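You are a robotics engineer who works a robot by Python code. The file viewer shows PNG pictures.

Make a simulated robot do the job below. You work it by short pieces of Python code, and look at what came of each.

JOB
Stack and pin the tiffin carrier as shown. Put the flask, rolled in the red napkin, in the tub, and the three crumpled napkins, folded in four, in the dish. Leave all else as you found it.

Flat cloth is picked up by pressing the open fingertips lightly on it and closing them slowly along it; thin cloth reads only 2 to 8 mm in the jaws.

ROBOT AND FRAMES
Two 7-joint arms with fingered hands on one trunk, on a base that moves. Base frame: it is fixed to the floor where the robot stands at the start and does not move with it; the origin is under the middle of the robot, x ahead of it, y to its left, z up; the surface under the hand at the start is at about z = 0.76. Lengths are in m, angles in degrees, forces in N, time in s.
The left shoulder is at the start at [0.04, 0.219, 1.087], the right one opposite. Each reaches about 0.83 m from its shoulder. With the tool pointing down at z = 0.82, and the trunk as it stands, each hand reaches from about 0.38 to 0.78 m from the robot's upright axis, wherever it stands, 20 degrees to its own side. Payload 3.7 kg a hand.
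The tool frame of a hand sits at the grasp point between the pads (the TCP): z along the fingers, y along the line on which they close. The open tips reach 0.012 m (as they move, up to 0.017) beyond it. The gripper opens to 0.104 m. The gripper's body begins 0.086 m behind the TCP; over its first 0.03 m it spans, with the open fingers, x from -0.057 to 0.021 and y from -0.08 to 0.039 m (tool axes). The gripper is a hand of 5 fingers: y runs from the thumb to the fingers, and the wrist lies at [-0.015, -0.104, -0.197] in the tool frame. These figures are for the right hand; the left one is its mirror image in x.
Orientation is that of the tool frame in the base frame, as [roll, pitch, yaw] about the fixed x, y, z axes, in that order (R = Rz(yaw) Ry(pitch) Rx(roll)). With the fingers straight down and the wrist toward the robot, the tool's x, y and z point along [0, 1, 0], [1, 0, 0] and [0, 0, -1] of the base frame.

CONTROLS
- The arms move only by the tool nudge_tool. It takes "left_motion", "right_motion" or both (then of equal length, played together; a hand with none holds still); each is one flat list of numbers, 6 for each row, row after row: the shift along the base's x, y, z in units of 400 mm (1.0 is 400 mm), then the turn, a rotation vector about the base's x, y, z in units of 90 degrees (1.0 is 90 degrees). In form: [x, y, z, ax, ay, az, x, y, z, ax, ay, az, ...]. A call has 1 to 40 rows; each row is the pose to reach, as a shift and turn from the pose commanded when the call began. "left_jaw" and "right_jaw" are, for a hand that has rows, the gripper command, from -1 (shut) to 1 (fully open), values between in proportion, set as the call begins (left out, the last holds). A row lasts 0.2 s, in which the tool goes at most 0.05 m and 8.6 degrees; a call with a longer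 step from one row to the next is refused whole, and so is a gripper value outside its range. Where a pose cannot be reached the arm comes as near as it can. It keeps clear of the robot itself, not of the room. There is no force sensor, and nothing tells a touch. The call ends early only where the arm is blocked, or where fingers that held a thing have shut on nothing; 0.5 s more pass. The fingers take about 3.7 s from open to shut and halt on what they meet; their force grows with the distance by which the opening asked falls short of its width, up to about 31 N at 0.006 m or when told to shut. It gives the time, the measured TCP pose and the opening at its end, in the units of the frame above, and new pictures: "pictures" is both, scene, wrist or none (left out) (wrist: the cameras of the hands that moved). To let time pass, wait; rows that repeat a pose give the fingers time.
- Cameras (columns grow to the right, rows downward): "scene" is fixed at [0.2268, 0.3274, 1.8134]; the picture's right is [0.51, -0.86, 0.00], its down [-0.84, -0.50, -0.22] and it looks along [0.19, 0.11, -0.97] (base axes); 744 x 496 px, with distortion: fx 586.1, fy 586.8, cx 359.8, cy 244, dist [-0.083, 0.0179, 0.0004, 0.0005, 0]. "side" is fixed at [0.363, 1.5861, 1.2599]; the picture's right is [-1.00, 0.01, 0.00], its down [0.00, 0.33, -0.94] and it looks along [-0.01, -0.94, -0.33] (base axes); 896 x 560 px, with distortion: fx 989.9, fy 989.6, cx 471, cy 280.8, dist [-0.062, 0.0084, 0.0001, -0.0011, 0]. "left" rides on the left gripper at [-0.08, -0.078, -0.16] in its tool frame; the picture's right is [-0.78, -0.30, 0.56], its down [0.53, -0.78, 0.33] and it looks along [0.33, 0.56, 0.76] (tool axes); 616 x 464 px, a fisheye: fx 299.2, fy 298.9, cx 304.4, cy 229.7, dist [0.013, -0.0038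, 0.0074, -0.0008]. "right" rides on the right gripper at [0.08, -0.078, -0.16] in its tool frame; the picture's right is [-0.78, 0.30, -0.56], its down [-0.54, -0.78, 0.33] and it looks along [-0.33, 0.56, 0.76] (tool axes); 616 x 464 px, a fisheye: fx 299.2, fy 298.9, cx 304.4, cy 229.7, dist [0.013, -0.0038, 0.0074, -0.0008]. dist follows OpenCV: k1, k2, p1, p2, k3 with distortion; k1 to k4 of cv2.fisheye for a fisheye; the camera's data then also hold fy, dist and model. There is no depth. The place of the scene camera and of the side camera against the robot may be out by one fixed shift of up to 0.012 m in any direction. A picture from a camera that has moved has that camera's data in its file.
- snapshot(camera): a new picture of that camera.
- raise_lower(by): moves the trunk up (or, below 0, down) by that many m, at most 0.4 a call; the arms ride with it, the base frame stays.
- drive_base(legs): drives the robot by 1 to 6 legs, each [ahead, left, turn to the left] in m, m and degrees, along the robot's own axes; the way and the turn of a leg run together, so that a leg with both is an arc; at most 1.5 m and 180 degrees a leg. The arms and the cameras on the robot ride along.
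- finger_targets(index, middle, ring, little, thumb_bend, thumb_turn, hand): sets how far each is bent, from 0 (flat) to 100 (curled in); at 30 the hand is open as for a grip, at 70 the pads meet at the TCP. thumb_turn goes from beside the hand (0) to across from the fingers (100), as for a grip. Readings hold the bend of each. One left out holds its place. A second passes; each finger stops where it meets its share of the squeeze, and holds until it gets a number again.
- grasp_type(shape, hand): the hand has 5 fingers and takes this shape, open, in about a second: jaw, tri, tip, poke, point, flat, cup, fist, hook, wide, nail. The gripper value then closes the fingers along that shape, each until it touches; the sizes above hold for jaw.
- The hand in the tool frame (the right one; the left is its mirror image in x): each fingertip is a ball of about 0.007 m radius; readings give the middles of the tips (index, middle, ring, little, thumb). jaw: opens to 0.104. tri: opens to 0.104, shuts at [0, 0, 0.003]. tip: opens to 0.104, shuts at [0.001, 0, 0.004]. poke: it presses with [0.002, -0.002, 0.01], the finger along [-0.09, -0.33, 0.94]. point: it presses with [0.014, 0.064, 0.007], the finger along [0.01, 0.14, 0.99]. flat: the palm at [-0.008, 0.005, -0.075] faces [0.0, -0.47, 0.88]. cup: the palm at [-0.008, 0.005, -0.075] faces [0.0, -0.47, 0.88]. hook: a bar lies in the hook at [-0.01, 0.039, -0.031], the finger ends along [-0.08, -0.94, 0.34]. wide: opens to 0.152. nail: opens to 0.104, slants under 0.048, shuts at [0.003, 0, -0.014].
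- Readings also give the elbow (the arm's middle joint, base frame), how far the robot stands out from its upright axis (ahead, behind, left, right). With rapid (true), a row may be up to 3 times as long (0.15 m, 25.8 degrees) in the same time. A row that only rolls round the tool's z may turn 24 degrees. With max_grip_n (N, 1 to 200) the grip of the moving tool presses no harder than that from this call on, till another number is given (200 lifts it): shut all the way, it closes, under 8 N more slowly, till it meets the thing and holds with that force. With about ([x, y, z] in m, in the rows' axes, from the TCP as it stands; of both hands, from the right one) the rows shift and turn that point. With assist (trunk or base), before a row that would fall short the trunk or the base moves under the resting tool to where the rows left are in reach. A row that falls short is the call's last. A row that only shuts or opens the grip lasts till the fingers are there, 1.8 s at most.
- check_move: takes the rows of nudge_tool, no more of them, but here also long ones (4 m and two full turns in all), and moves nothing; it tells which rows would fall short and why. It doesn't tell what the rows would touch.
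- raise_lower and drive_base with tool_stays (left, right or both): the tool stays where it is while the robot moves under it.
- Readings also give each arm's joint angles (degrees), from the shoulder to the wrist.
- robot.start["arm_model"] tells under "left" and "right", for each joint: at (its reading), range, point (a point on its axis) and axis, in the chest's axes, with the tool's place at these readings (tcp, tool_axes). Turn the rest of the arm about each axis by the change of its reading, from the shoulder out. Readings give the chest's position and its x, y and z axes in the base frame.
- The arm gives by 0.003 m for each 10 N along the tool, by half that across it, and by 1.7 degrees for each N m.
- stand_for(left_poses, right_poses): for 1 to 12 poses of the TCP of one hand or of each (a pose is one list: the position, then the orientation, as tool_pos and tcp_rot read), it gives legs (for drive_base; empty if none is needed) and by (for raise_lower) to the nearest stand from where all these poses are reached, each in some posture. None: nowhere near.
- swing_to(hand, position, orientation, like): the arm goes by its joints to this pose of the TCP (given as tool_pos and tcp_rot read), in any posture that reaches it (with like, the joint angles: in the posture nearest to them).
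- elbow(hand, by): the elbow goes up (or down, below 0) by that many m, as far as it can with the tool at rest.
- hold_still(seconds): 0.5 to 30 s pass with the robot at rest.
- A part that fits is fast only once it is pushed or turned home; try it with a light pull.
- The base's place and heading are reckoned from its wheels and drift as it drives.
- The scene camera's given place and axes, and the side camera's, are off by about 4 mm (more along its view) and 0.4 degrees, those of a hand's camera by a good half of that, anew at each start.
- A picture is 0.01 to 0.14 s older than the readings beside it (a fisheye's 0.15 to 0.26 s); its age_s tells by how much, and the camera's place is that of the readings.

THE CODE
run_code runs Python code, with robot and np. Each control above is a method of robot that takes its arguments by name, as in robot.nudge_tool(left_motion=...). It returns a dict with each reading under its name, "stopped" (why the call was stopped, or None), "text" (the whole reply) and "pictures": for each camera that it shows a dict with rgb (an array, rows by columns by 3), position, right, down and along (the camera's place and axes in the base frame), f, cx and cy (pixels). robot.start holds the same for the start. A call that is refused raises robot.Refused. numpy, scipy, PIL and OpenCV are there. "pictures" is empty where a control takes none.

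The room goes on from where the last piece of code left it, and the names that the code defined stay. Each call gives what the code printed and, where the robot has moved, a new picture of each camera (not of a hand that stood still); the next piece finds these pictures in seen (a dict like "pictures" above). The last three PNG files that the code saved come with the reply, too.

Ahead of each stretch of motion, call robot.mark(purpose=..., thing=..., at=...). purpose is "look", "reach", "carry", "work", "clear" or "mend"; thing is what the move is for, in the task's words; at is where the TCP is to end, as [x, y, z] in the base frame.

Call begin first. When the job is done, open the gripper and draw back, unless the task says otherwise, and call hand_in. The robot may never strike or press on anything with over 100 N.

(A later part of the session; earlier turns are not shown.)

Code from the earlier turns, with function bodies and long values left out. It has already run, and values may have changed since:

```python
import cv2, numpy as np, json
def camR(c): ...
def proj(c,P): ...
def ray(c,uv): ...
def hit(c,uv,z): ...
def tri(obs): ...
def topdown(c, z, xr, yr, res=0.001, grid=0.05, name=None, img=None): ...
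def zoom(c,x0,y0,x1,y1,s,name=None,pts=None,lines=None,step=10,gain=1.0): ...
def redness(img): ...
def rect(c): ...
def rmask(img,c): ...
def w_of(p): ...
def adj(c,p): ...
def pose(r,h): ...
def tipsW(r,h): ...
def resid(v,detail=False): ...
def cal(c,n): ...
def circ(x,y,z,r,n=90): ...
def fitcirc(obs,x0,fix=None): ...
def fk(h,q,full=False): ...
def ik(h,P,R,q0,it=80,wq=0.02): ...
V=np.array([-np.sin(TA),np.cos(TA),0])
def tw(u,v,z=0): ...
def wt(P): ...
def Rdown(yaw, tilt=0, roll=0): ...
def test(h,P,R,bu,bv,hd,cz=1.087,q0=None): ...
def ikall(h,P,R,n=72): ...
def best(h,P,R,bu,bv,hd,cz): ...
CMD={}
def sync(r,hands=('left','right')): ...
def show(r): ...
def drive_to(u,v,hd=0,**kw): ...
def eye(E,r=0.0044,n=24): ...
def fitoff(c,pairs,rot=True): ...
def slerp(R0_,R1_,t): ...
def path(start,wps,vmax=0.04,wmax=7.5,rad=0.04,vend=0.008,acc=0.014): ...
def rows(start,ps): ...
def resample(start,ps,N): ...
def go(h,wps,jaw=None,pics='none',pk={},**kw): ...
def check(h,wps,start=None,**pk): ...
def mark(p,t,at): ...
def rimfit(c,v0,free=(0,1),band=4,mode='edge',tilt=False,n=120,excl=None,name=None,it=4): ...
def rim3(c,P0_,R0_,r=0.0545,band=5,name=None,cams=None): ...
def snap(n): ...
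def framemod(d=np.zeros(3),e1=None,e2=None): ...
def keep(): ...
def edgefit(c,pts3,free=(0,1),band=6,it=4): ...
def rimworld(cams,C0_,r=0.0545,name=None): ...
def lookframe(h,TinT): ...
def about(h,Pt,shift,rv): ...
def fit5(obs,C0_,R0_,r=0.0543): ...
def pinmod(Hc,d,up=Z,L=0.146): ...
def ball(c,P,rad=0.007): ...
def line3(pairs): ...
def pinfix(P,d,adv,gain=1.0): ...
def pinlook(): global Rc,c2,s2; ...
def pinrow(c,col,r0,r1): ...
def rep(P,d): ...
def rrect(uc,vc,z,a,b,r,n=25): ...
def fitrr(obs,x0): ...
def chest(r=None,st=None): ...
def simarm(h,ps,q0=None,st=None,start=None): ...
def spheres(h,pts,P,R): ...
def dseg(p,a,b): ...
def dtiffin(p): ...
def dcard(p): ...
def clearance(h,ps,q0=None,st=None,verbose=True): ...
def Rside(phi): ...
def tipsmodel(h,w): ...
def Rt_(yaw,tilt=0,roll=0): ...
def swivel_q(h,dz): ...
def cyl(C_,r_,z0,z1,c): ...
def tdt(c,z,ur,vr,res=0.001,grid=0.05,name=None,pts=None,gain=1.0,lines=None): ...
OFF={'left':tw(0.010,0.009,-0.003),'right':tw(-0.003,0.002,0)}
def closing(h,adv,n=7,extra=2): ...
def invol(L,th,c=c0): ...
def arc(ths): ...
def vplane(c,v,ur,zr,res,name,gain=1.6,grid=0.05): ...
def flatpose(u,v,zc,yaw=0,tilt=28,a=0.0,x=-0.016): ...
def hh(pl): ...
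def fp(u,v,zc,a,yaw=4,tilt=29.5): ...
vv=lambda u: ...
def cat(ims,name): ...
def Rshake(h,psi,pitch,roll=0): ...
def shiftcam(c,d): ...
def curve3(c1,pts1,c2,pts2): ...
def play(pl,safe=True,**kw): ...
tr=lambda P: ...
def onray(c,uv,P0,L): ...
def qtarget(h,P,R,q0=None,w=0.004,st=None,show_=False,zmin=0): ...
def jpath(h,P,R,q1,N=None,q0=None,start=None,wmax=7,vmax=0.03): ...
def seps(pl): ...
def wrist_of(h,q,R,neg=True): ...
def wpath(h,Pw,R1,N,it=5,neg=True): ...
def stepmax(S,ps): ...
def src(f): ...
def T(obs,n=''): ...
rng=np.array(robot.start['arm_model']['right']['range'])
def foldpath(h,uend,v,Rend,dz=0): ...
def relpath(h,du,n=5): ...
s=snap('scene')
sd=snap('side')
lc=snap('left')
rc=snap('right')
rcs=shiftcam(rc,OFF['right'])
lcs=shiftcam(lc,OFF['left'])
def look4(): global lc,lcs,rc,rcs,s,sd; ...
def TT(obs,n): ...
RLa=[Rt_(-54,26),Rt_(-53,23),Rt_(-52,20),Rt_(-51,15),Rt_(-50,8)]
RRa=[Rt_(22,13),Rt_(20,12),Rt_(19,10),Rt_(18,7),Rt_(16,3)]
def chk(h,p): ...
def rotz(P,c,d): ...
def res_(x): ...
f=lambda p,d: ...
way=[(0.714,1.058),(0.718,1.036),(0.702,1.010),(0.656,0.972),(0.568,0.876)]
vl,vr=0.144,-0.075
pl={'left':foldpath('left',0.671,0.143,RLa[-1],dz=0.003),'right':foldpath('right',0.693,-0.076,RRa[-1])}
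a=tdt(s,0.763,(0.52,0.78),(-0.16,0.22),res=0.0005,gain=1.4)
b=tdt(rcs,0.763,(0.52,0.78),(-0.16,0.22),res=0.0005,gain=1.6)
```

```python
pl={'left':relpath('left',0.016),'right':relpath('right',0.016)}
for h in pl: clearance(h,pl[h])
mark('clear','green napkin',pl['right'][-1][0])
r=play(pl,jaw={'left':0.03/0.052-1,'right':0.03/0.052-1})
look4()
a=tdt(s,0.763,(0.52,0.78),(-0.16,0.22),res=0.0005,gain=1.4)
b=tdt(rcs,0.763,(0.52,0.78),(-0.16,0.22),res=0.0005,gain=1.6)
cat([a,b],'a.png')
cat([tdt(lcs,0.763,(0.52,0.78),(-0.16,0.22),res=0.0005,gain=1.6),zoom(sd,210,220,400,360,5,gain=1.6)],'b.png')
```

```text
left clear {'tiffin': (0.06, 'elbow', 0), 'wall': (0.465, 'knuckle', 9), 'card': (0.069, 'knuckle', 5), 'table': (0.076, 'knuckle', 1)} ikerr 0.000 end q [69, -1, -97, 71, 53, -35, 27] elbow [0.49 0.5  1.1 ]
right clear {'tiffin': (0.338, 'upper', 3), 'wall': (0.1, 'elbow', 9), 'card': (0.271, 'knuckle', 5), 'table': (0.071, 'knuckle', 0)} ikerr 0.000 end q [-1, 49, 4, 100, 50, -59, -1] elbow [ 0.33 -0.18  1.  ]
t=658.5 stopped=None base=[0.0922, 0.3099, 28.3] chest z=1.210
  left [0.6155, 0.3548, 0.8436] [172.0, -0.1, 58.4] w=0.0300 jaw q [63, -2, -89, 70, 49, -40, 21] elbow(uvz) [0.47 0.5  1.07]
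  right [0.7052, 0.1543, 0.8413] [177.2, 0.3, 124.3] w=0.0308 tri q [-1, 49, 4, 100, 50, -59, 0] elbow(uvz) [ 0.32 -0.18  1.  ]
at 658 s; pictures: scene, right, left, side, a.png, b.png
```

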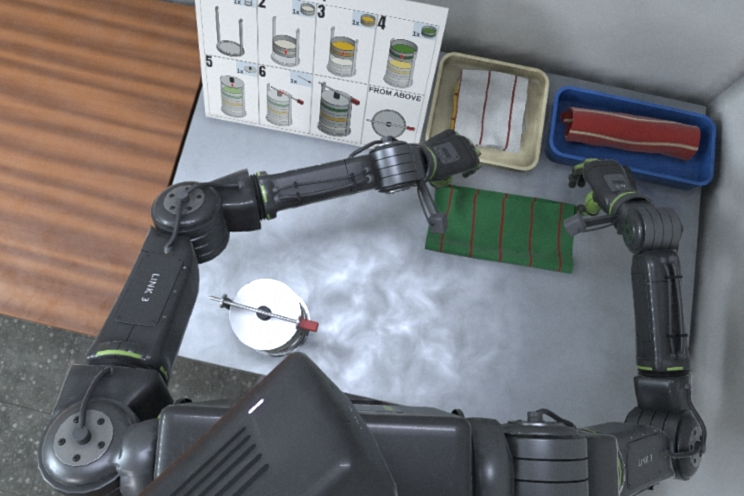

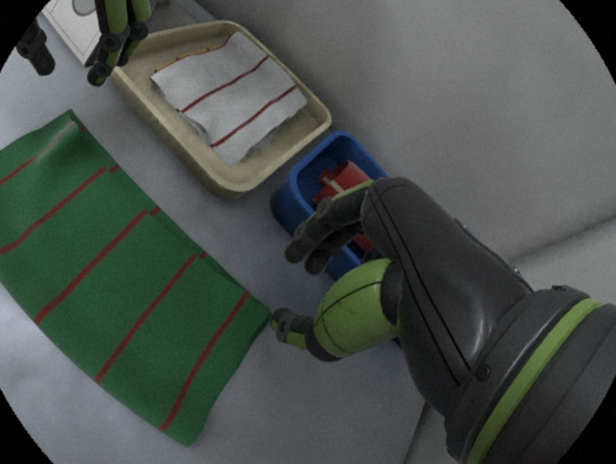

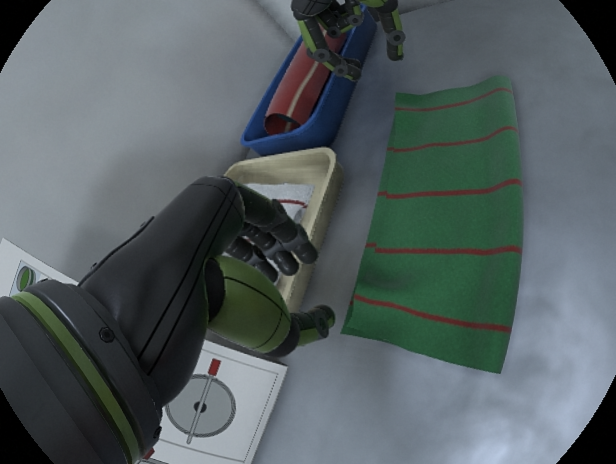

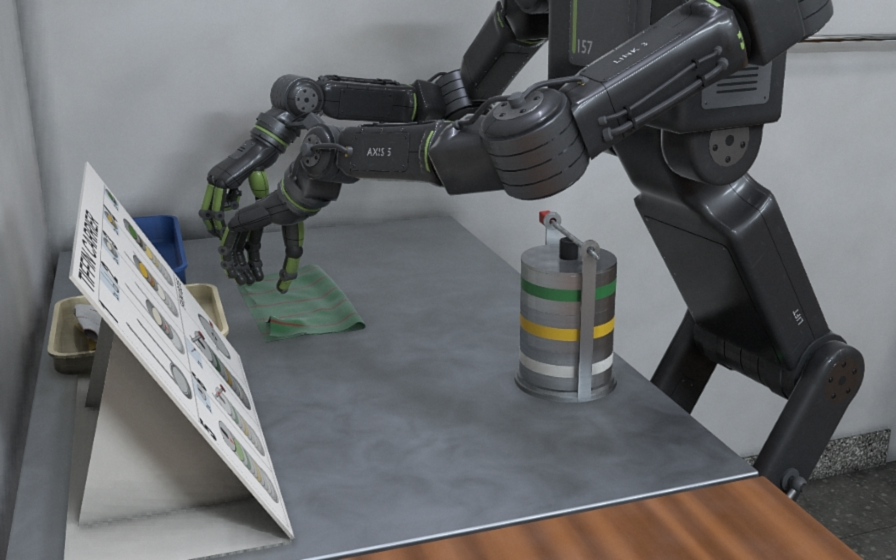

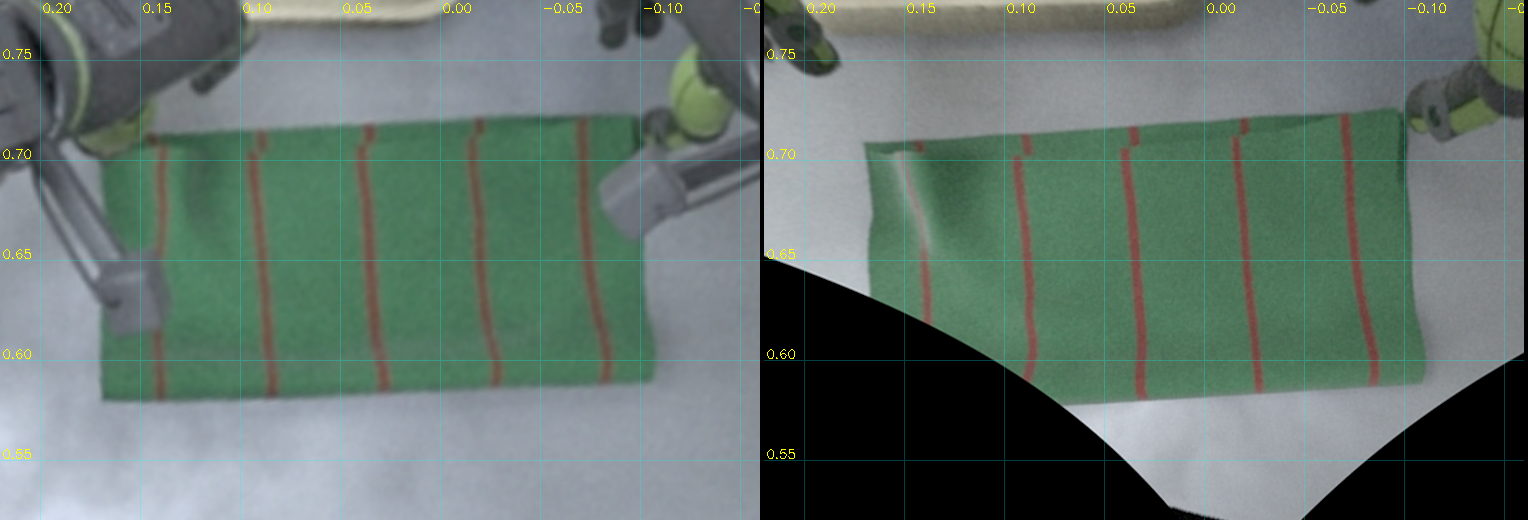

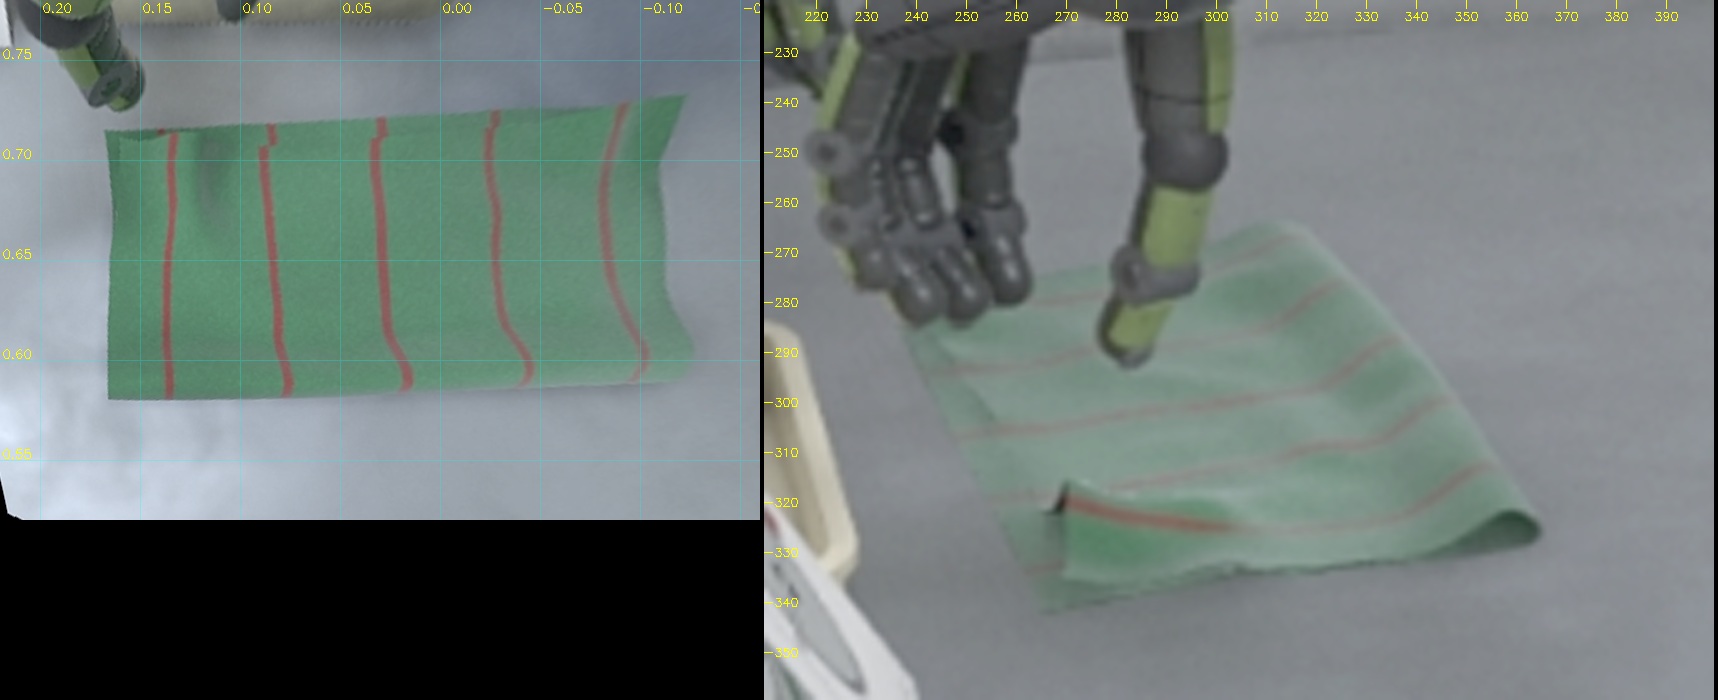

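```python
pl={'left':path(CMD['left'],[(tw(0.67,0.19,0.93),Rt_(-45,12)),(tw(0.59,0.31,1.06),Rt_(-35,20))]),
    'right':path(CMD['right'],[(tw(0.69,-0.04,0.85),Rt_(48,3)),(tw(0.654,0.029,0.83),Rt_(92,1.6)),(tw(0.654,0.029,0.797),Rt_(92,1.6))],vmax=0.03)}
print(hh(pl))
for h in pl: clearance(h,pl[h]); print(chk(h,pl[h]))
p2=path(pl['right'][-1],[(tw(0.654,0.012,0.768),None),(tw(0.654,0.012,0.92),None),(tw(0.745,0.10,0.915),Rt_(0,-15)),(tw(0.81,0.10,0.888),None),(tw(0.87,0.10,0.88),Rt_(0,-13)),(tw(0.91,0.10,0.815),Rt_(0,-3))],rad=0.005)
res,sim=clearance('right',pl['right']+p2)
for q,e,pts,P_,R_ in sim[::4]: print(np.round(q),round(e,3),np.round(wt(pts[1]),2),np.round(wt(P_),2))
print(chk('right',pl['right']+p2)); print(rng)
```

```text
(0.158, 'tips', 'tips', 0)
left clear {'tiffin': (0.079, 'elbow', 0), 'wall': (0.474, 'knuckle', 0), 'card': (0.094, 'knuckle', 0), 'table': (0.151, 'knuckle', 0)} ikerr 0.000 end q [71, 37, -71, 134, 41, -67, 52] elbow [0.41 0.7  1.13]
every row is in reach
right clear {'tiffin': (0.334, 'upper', 12), 'wall': (0.082, 'elbow', 3), 'card': (0.175, 'knuckle', 12), 'table': (0.087, 'knuckle', 12)} ikerr 0.000 end q [18, 47, -19, 85, 86, -80, -76] elbow [ 0.39 -0.16  1.  ]
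every row is in reach
right clear {'tiffin': (0.278, 'upper', 38), 'wall': (0.082, 'elbow', 3), 'card': (0.031, 'cam', 38), 'table': (0.071, 'knuckle', 13)} ikerr 0.000 end q [54, 19, -36, 43, 27, -56, 23] elbow [0.54 0.   1.04]
[ -1.  51.   3. 100.  56. -58.  -8.] 0.0 [ 0.33 -0.19  1.01] [ 0.71 -0.07  0.84]
[  3.  55.  -2.  96.  79. -62. -39.] 0.0 [ 0.34 -0.2   1.03] [ 0.69 -0.04  0.85]
[ 13.  52. -12.  92.  87. -75. -63.] 0.0 [ 0.37 -0.18  1.02] [0.67 0.01 0.84]
[ 18.  47. -19.  85.  86. -80. -76.] 0.0 [ 0.39 -0.16  1.  ] [0.65 0.03 0.8 ]
[ 19.  53. -15.  91.  91. -85. -71.] 0.0 [ 0.39 -0.18  1.03] [0.65 0.01 0.86]
[ 24.  55. -14.  98.  89. -85. -51.] 0.0 [ 0.4  -0.19  1.04] [0.67 0.02 0.92]
[ 28.  51. -19. 103.  70. -80. -15.] 0.0 [ 0.42 -0.17  1.04] [0.7  0.05 0.92]
[ 35.  43. -26. 102.  49. -88.  18.] 0.0 [ 0.45 -0.13  1.02] [0.72 0.08 0.92]
[ 43.  33. -32.  92.  35. -96.  36.] 0.0 [ 0.49 -0.08  1.02] [0.76 0.1  0.91]
[ 55.  21. -36.  52.  30. -69.  23.] 0.0 [ 0.54 -0.01  1.05] [0.89 0.1  0.85]
every row is in reach
[[ -66.  170.]
 [ -23.  147.]
 [-147.  147.]
 [   2.  144.]
 [-164.  164.]
 [-115.  115.]
 [-172.  172.]]
at 658 s; pictures: scene, side
```

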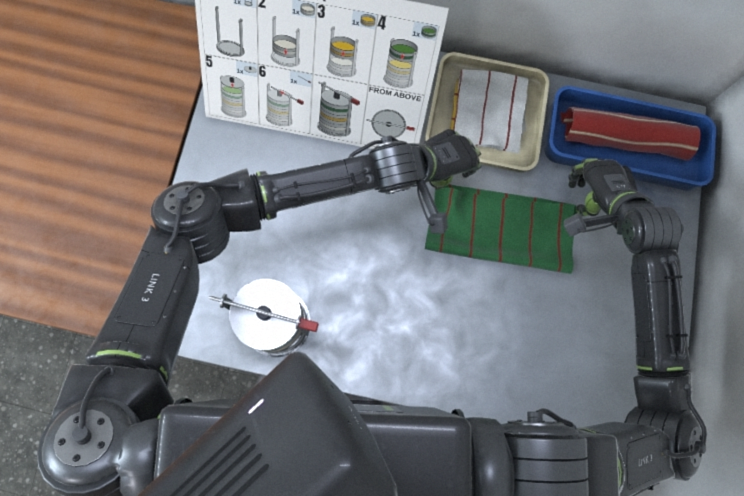

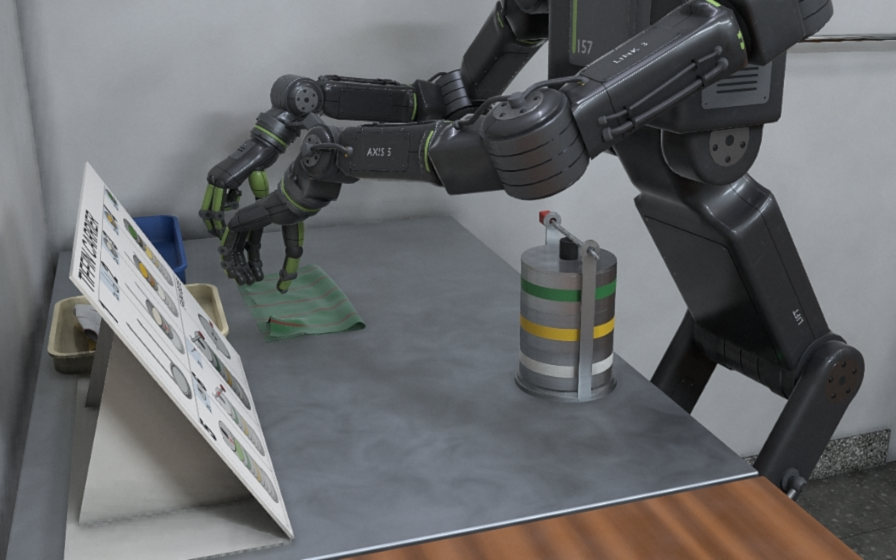

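```python
mark('reach','green napkin',tw(0.654,0.029,0.797))
r=play(pl,jaw={'right':0.08/0.052-1})
look4()
tp=tipsW(r,'right'); print([np.round(wt(p),4) for p in tp])
a=tdt(s,0.763,(0.55,0.78),(-0.15,0.21),res=0.0006,gain=1.4)
b=tdt(rc,0.763,(0.55,0.78),(-0.15,0.21),res=0.0006,gain=1.5)
c=tdt(lcs,0.763,(0.55,0.78),(-0.15,0.21),res=0.0006,gain=1.5)
cat([a,b,c],'a.png')
cat([zoom(sd,220,220,390,360,5,gain=1.5,pts=proj(sd,tp[[0,1,4]]+OFF['right'])),zoom(s,470,170,570,250,8,gain=1.5,pts=proj(s,tp[[0,1,4]]+OFF['right']))],'c.png')
```

```text
t=661.5 stopped=None base=[0.0922, 0.3099, 28.3] chest z=1.210
  left [0.4624, 0.4802, 1.0599] [160.4, -0.1, 73.7] w=0.0300 jaw q [72, 36, -71, 133, 41, -68, 52] elbow(uvz) [0.41 0.69 1.13]
  right [0.6116, 0.2344, 0.7969] [178.5, -0.2, -159.5] w=0.0794 tri q [18, 47, -18, 85, 86, -80, -77] elbow(uvz) [ 0.39 -0.16  1.  ]
[array([0.6426, 0.0754, 0.7937]), array([0.6615, 0.076 , 0.7941]), array([0.6795, 0.0213, 0.8521]), array([0.6913, 0.0211, 0.8588]), array([ 0.6557, -0.0182,  0.7928])]
at 661 s; pictures: scene, right, left, side, a.png, c.png
```

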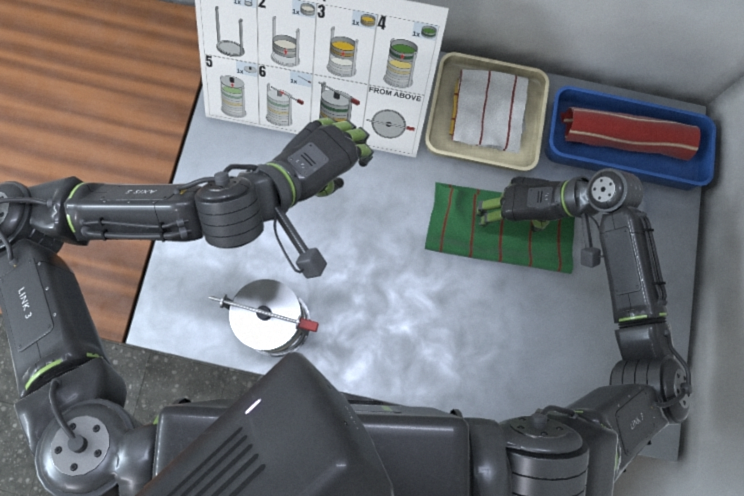

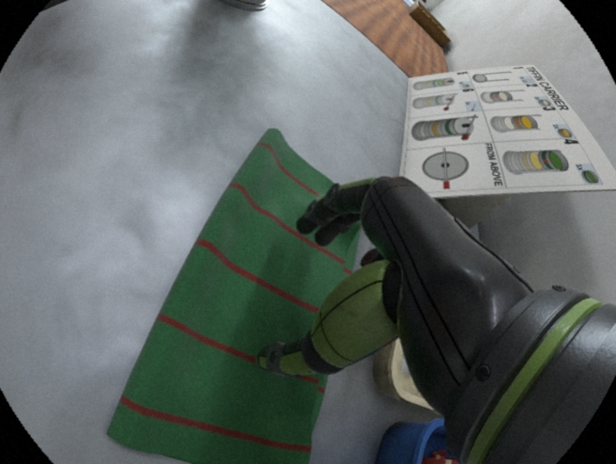

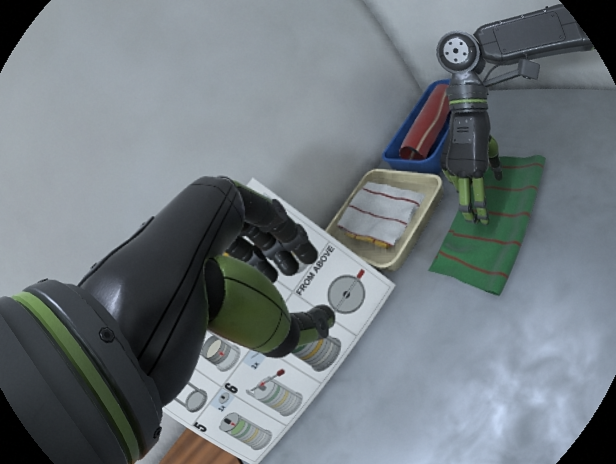

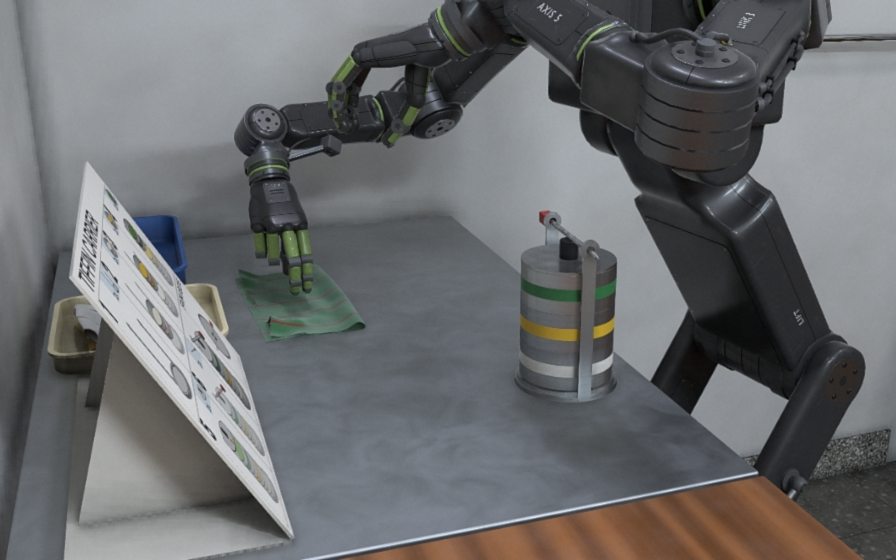

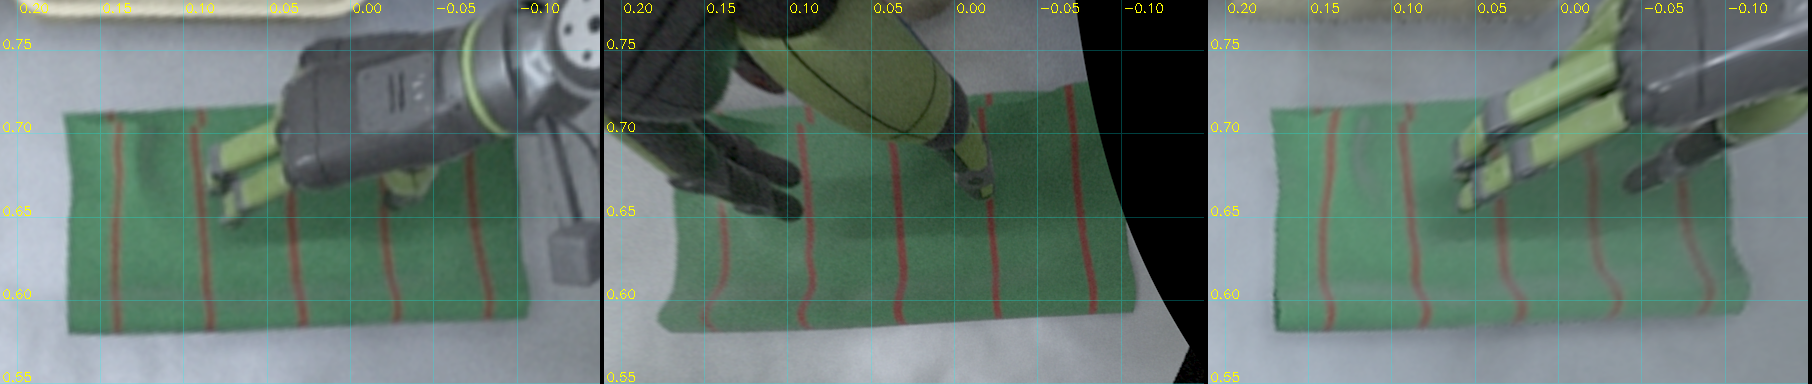

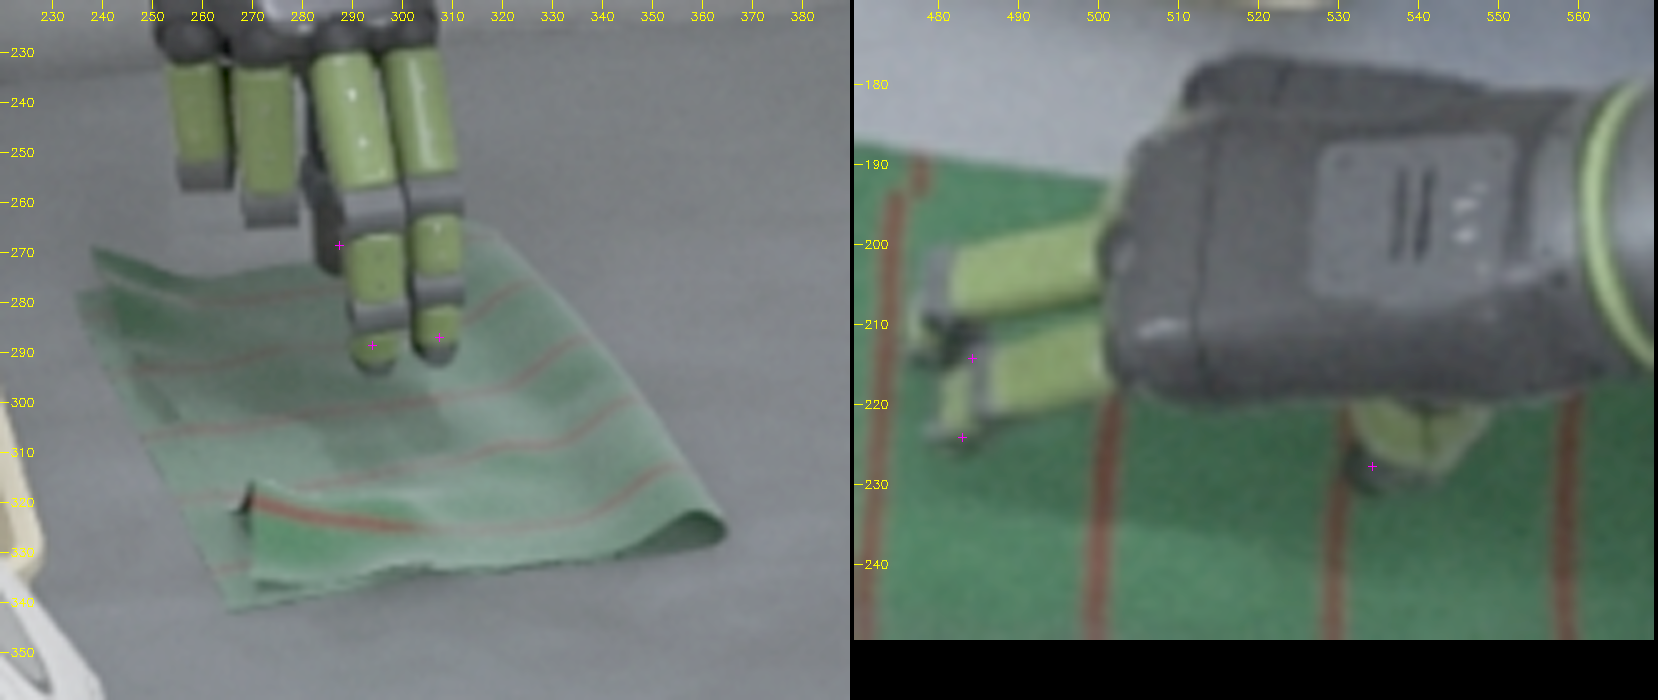

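```python
mark('reach','green napkin',tw(0.653,0.029,0.768))
r=go('right',[(tw(0.653,0.029,0.768),Rt_(92,1.6))],pk=dict(vmax=0.012,vend=0.004))
print([np.round(wt(p),4) for p in tipsW(r,'right')])
mark('work','green napkin',tw(0.653,0.014,0.768))
r=play({'right':closing('right',-0.015,n=6,extra=1)},jaw={'right':0.044/0.052-1},max_grip_n=20)
print([np.round(wt(p),4) for p in tipsW(r,'right')])
look4()
a=tdt(s,0.763,(0.55,0.78),(-0.15,0.21),res=0.0006,gain=1.4)
b=tdt(rc,0.763,(0.55,0.78),(-0.15,0.21),res=0.0006,gain=1.5)
c=tdt(lcs,0.763,(0.55,0.78),(-0.15,0.21),res=0.0006,gain=1.5)
cat([a,b,c],'a.png')
cat([zoom(sd,220,220,390,360,4.5,gain=1.5),zoom(rc,110,130,380,464,2.6,gain=1.7)],'c.png')
```

```text
t=662.4 stopped=None base=[0.0922, 0.3099, 28.3] chest z=1.210
  left [0.4615, 0.4808, 1.0606] [160.3, -0.1, 73.6] w=0.0300 jaw q [72, 35, -71, 133, 41, -68, 52] elbow(uvz) [0.41 0.69 1.13]
  right [0.611, 0.2345, 0.7725] [179.1, 0.1, -159.5] w=0.0794 tri q [17, 45, -19, 81, 85, -78, -80] elbow(uvz) [ 0.39 -0.15  1.  ]
[array([0.6421, 0.0756, 0.7688]), array([0.661 , 0.0763, 0.7692]), array([0.6787, 0.0222, 0.8279]), array([0.6904, 0.022 , 0.8347]), array([ 0.6555, -0.0192,  0.7677])]
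t=664.3 stopped=None base=[0.0922, 0.3099, 28.3] chest z=1.210
  left [0.4619, 0.4811, 1.0604] [160.3, -0.1, 73.6] w=0.0300 jaw q [72, 35, -71, 133, 41, -68, 52] elbow(uvz) [0.41 0.69 1.13]
  right [0.617, 0.2221, 0.7737] [178.9, 0.1, -159.5] w=0.0445 tri q [17, 46, -18, 80, 86, -79, -82] elbow(uvz) [ 0.39 -0.15  1.  ]
[array([0.6474, 0.0456, 0.7703]), array([0.6636, 0.0462, 0.7707]), array([0.6805, 0.0083, 0.8291]), array([0.6922, 0.0081, 0.8359]), array([ 0.6564, -0.0144,  0.7704])]
at 664 s; pictures: scene, right, side, a.png, c.png
```

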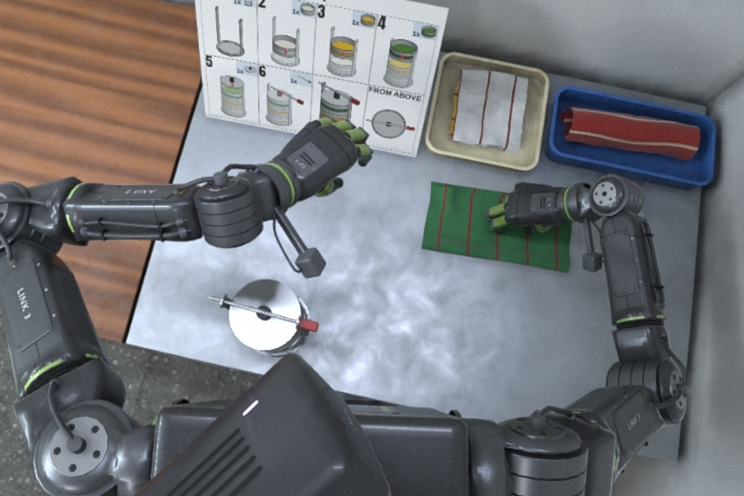

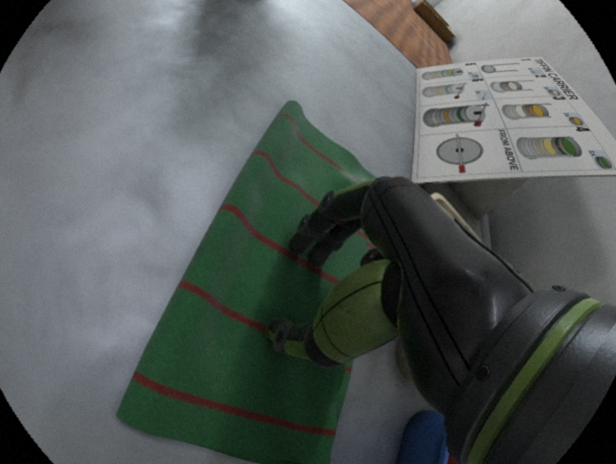

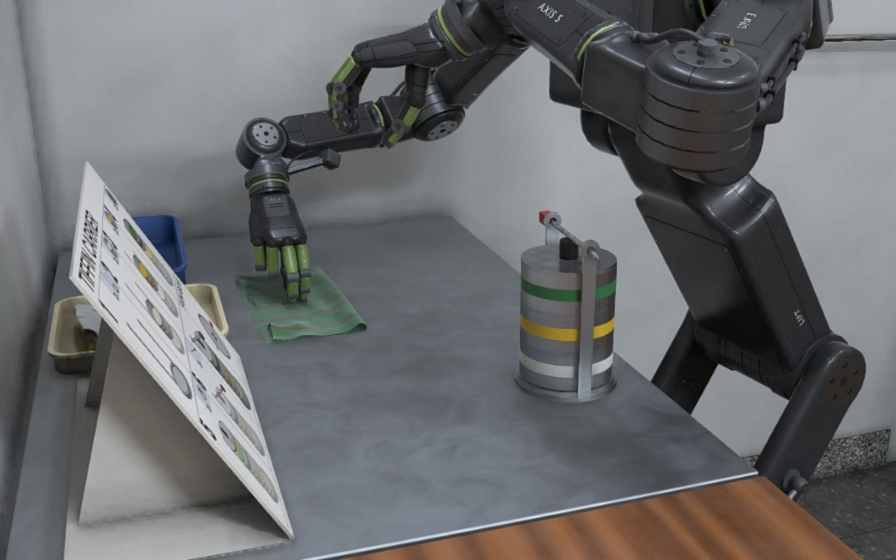

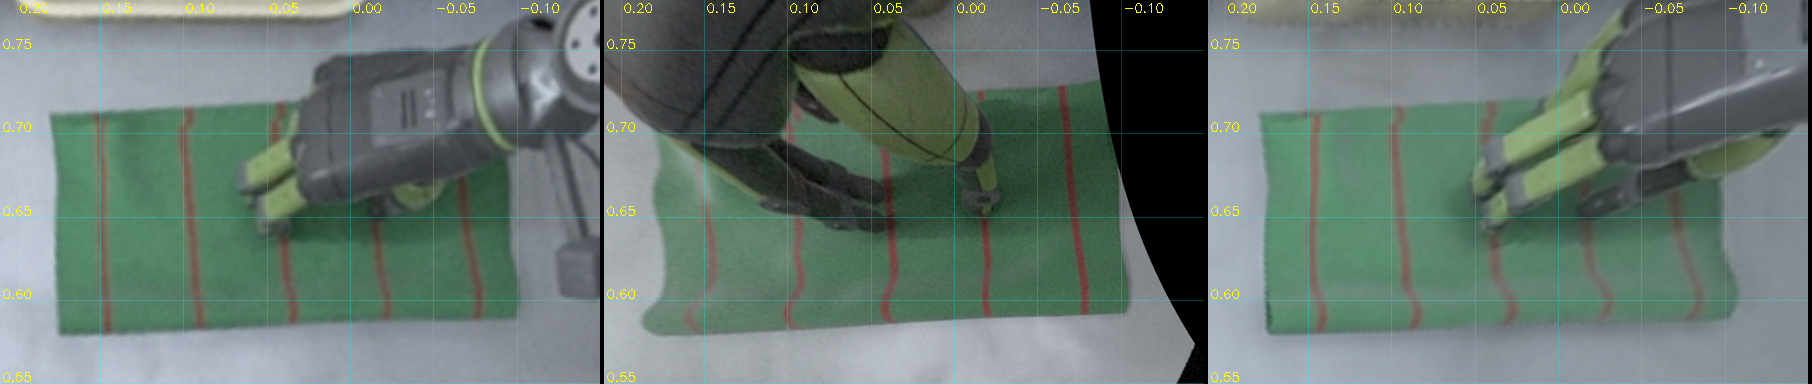

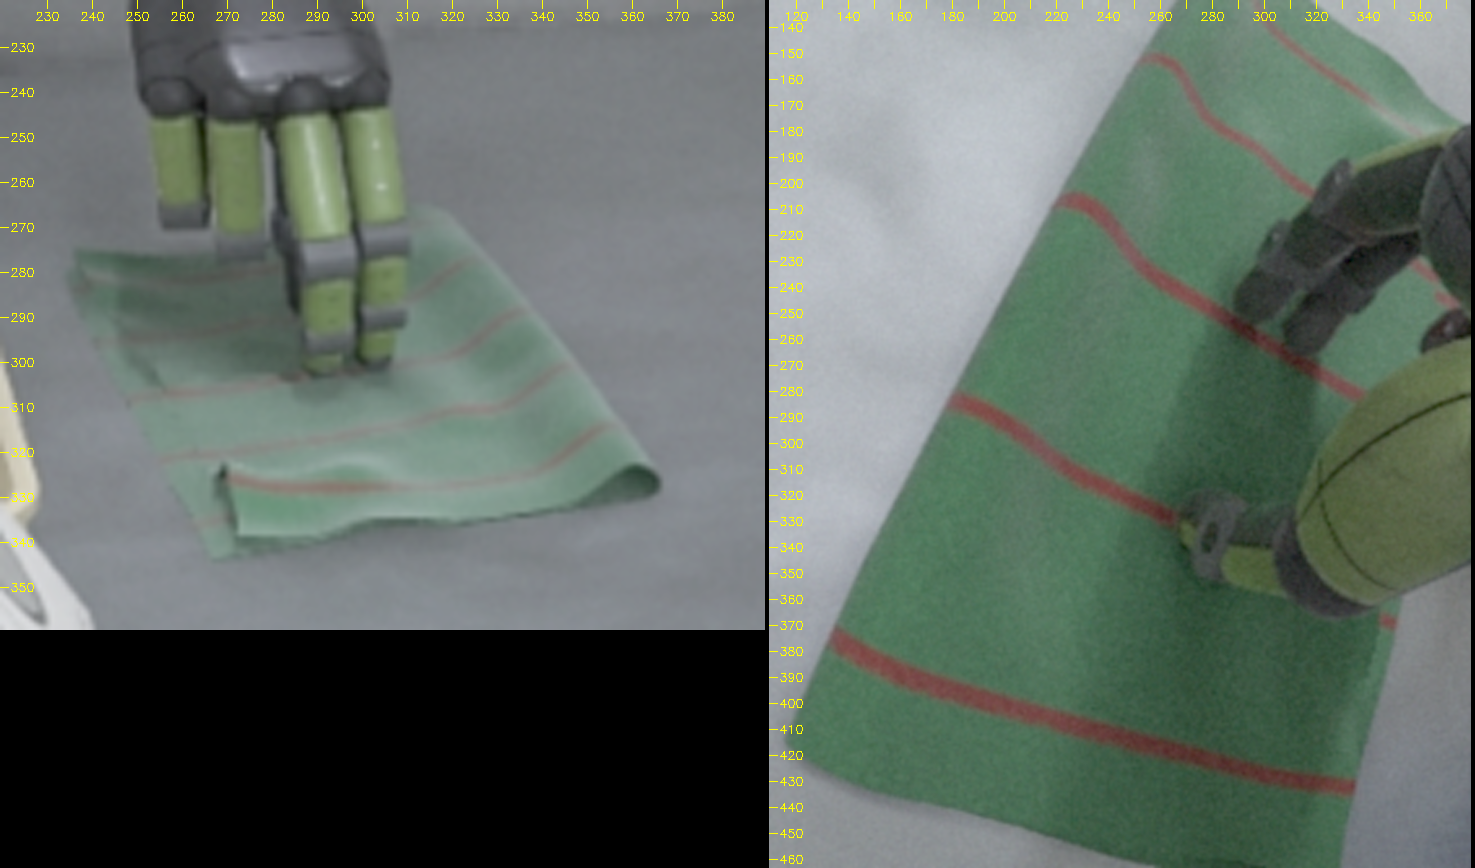

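```python
mark('mend','green napkin',tw(0.653,0.035,0.768))
r=go('right',[(tw(0.653,0.016,0.782),Rt_(92,1.0))],pk=dict(vmax=0.008,vend=0.006))
p=path(CMD['right'],[(tw(0.653,0.035,0.784),Rt_(92,0.6))],vmax=0.004,vend=0.003)
p+=path(p[-1],[(tw(0.653,0.035,0.768),Rt_(92,0.6))],vmax=0.006,vend=0.004)
print(len(p))
r=play({'right':p},jaw={'right':0.08/0.052-1})
print([np.round(wt(p),4) for p in tipsW(r,'right')], r['right_fingertips'])
look4()
b0=tdt(rc,0.763,(0.55,0.78),(-0.15,0.21),res=0.0006,gain=1.5)
mark('work','green napkin',tw(0.653,0.019,0.768))
r=play({'right':closing('right',-0.016,n=6,extra=1)},jaw={'right':0.044/0.052-1},max_grip_n=20)
print([np.round(wt(p),4) for p in tipsW(r,'right')], r['right_fingertips'])
look4()
a=tdt(s,0.763,(0.55,0.78),(-0.15,0.21),res=0.0006,gain=1.4)
b=tdt(rc,0.763,(0.55,0.78),(-0.15,0.21),res=0.0006,gain=1.5)
cat([b0,b,a],'a.png')
cat([zoom(sd,220,220,390,360,4.5,gain=1.5),zoom(rc,110,130,380,464,2.6,gain=1.7)],'c.png')
```

```text
t=665.4 stopped=None base=[0.0923, 0.3098, 28.3] chest z=1.209
  left [0.4627, 0.4798, 1.0601] [160.4, -0.1, 73.6] w=0.0300 jaw q [72, 35, -71, 133, 41, -68, 52] elbow(uvz) [0.41 0.69 1.13]
  right [0.6144, 0.2213, 0.7826] [178.9, 0.1, -159.5] w=0.0452 tri q [16, 47, -18, 82, 86, -80, -80] elbow(uvz) [ 0.38 -0.16  1.  ]
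8
t=667.4 stopped=None base=[0.0922, 0.3099, 28.3] chest z=1.210
  left [0.4617, 0.4804, 1.0603] [160.3, -0.1, 73.6] w=0.0300 jaw q [72, 35, -71, 133, 41, -68, 52] elbow(uvz) [0.41 0.69 1.13]
  right [0.609, 0.2407, 0.7721] [179.5, 0.3, -159.5] w=0.0787 tri q [17, 45, -20, 82, 84, -78, -79] elbow(uvz) [ 0.39 -0.15  1.  ]
[array([0.6436, 0.0831, 0.7684]), array([0.6609, 0.0826, 0.7681]), array([0.6785, 0.0291, 0.8277]), array([0.6902, 0.0289, 0.8345]), array([ 0.6555, -0.0123,  0.7681])] [[0.0085, 0.0472, 0.0041], [-0.0087, 0.0461, 0.0044], [-0.0247, -0.0075, -0.0555], [-0.0364, -0.008, -0.0623], [0.0001, -0.0485, 0.0036]]
t=669.2 stopped=None base=[0.0923, 0.3099, 28.3] chest z=1.210
  left [0.4624, 0.4802, 1.0602] [160.4, -0.1, 73.6] w=0.0300 jaw q [72, 35, -71, 133, 41, -68, 52] elbow(uvz) [0.41 0.69 1.13]
  right [0.6151, 0.2259, 0.771] [179.2, 0.3, -159.5] w=0.0251 tri q [17, 46, -19, 80, 85, -79, -81] elbow(uvz) [ 0.39 -0.15  1.  ]
[array([0.6463, 0.0349, 0.7684]), array([0.6643, 0.0373, 0.7686]), array([0.679 , 0.0124, 0.8327]), array([0.6908, 0.0136, 0.8378]), array([0.6544, 0.0061, 0.7701])] [[0.0081, 0.015, 0.0028], [-0.0099, 0.0167, 0.0027], [-0.0241, -0.0078, -0.0617], [-0.0359, -0.007, -0.0667], [0.0011, -0.0141, 0.0007]]
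at 669 s; pictures: scene, right, side, a.png, c.png
```

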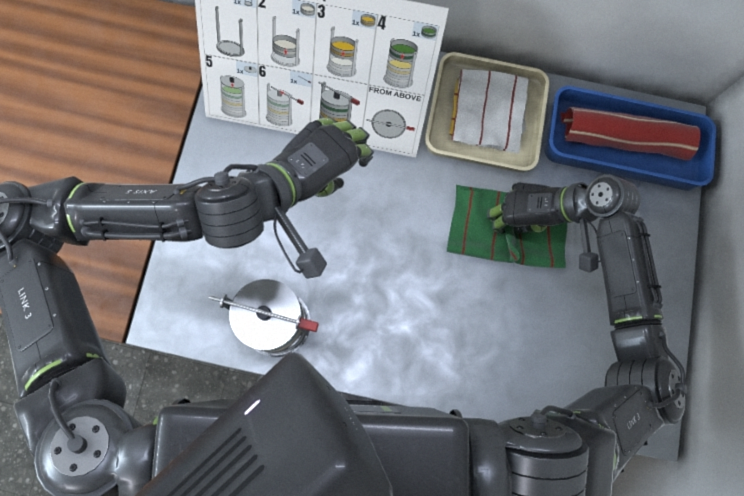

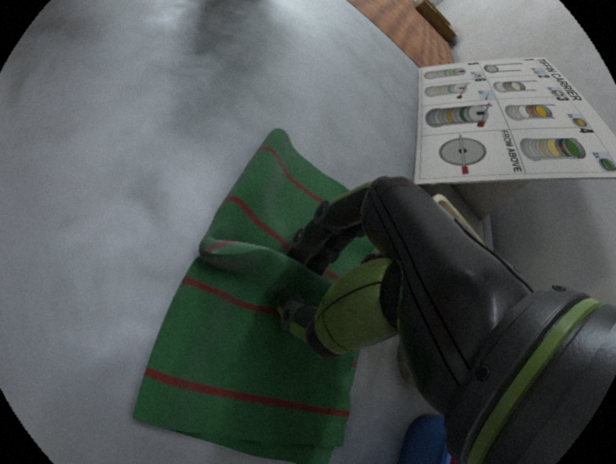

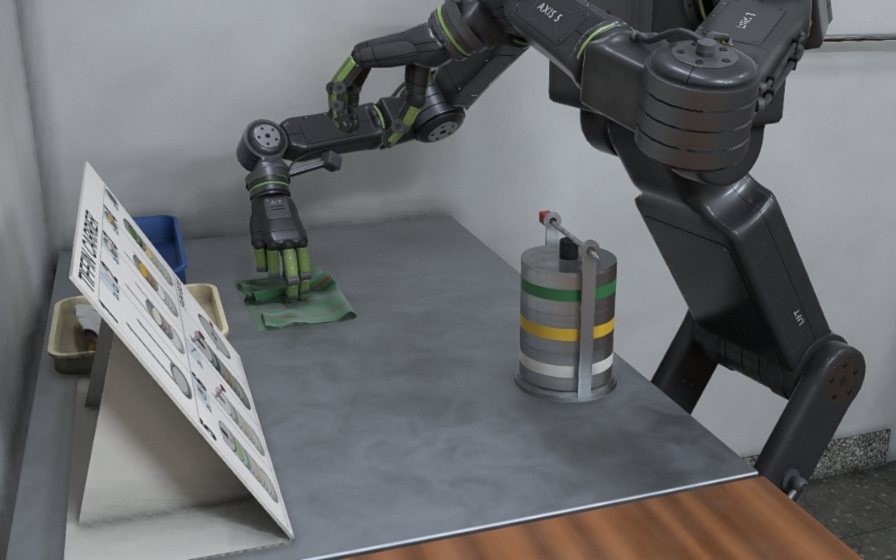

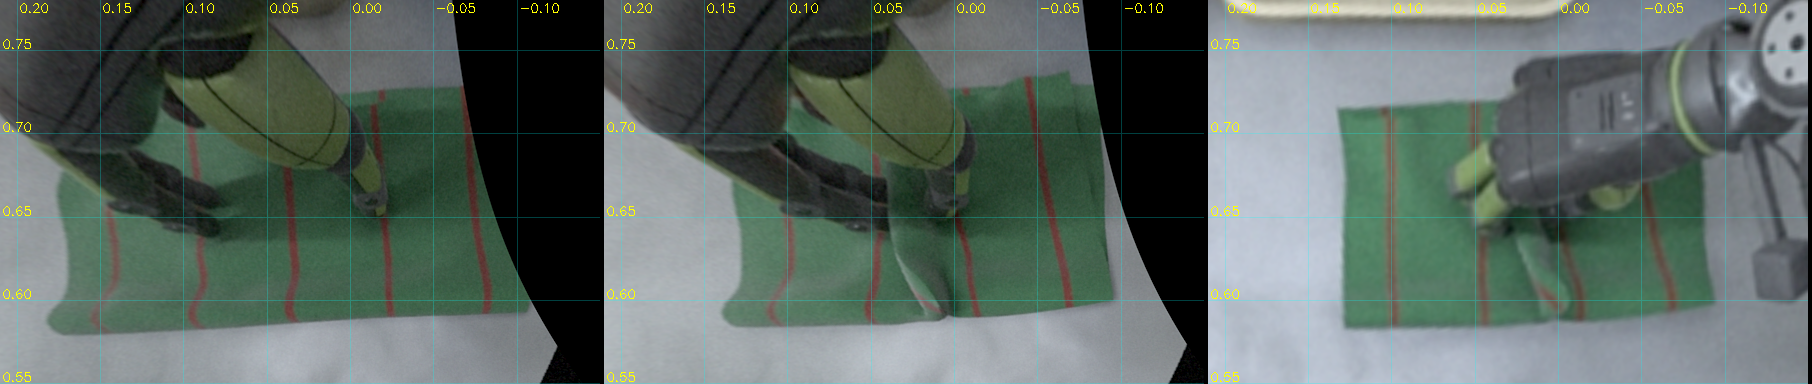

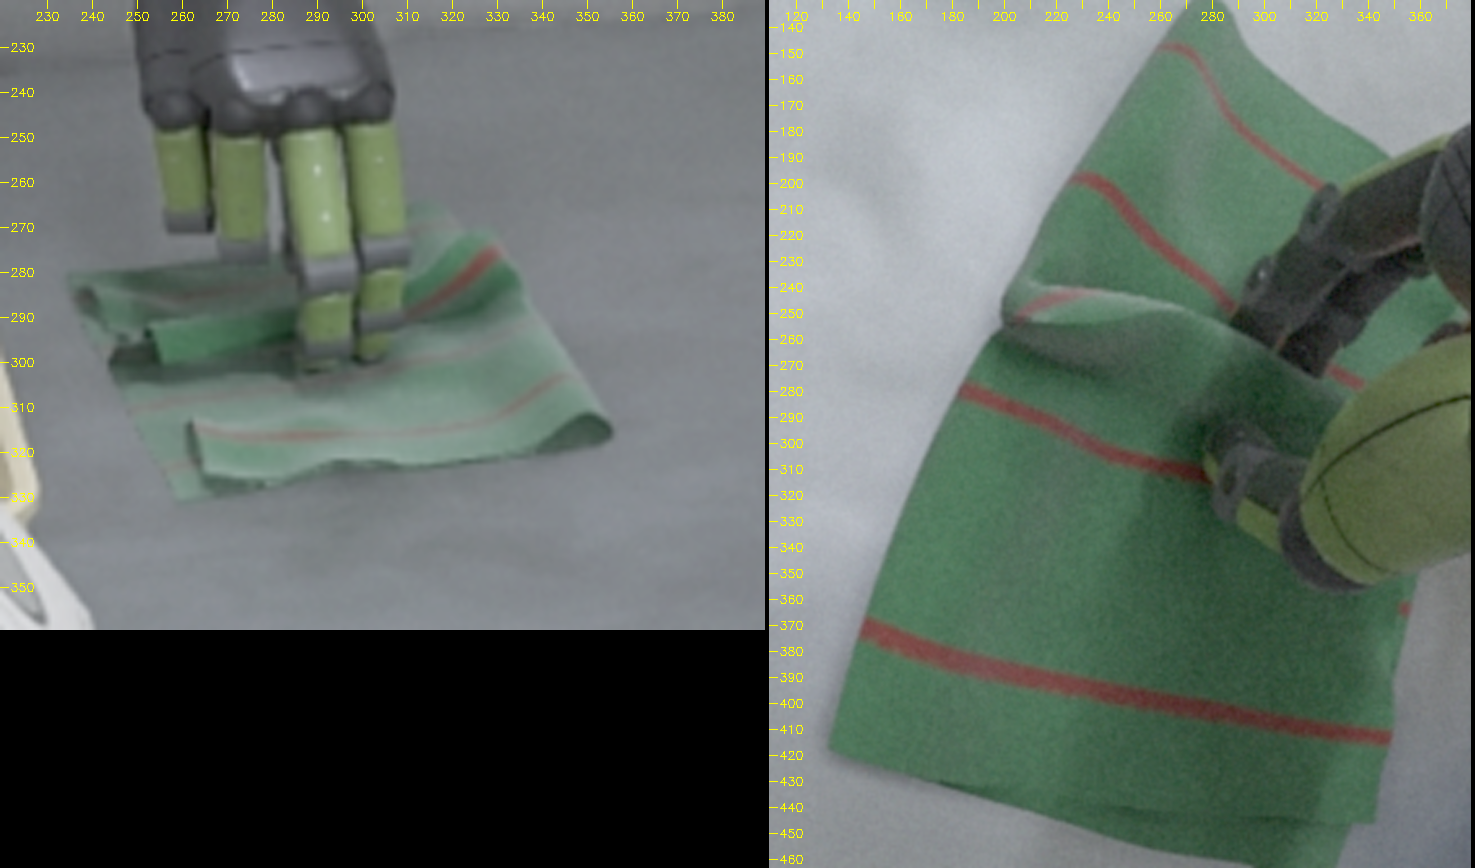

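```python
zoom(sd,228,255,348,325,12,gain=1.7,name='a.png')
zoom(lc,440,150,550,270,9,gain=1.6,name='b.png')
cat([zoom(rc,185,215,345,335,6,gain=2.1),zoom(s,485,205,545,275,11,gain=1.8)],'c.png')
```

```text
at 669 s; pictures: a.png, b.png, c.png
```

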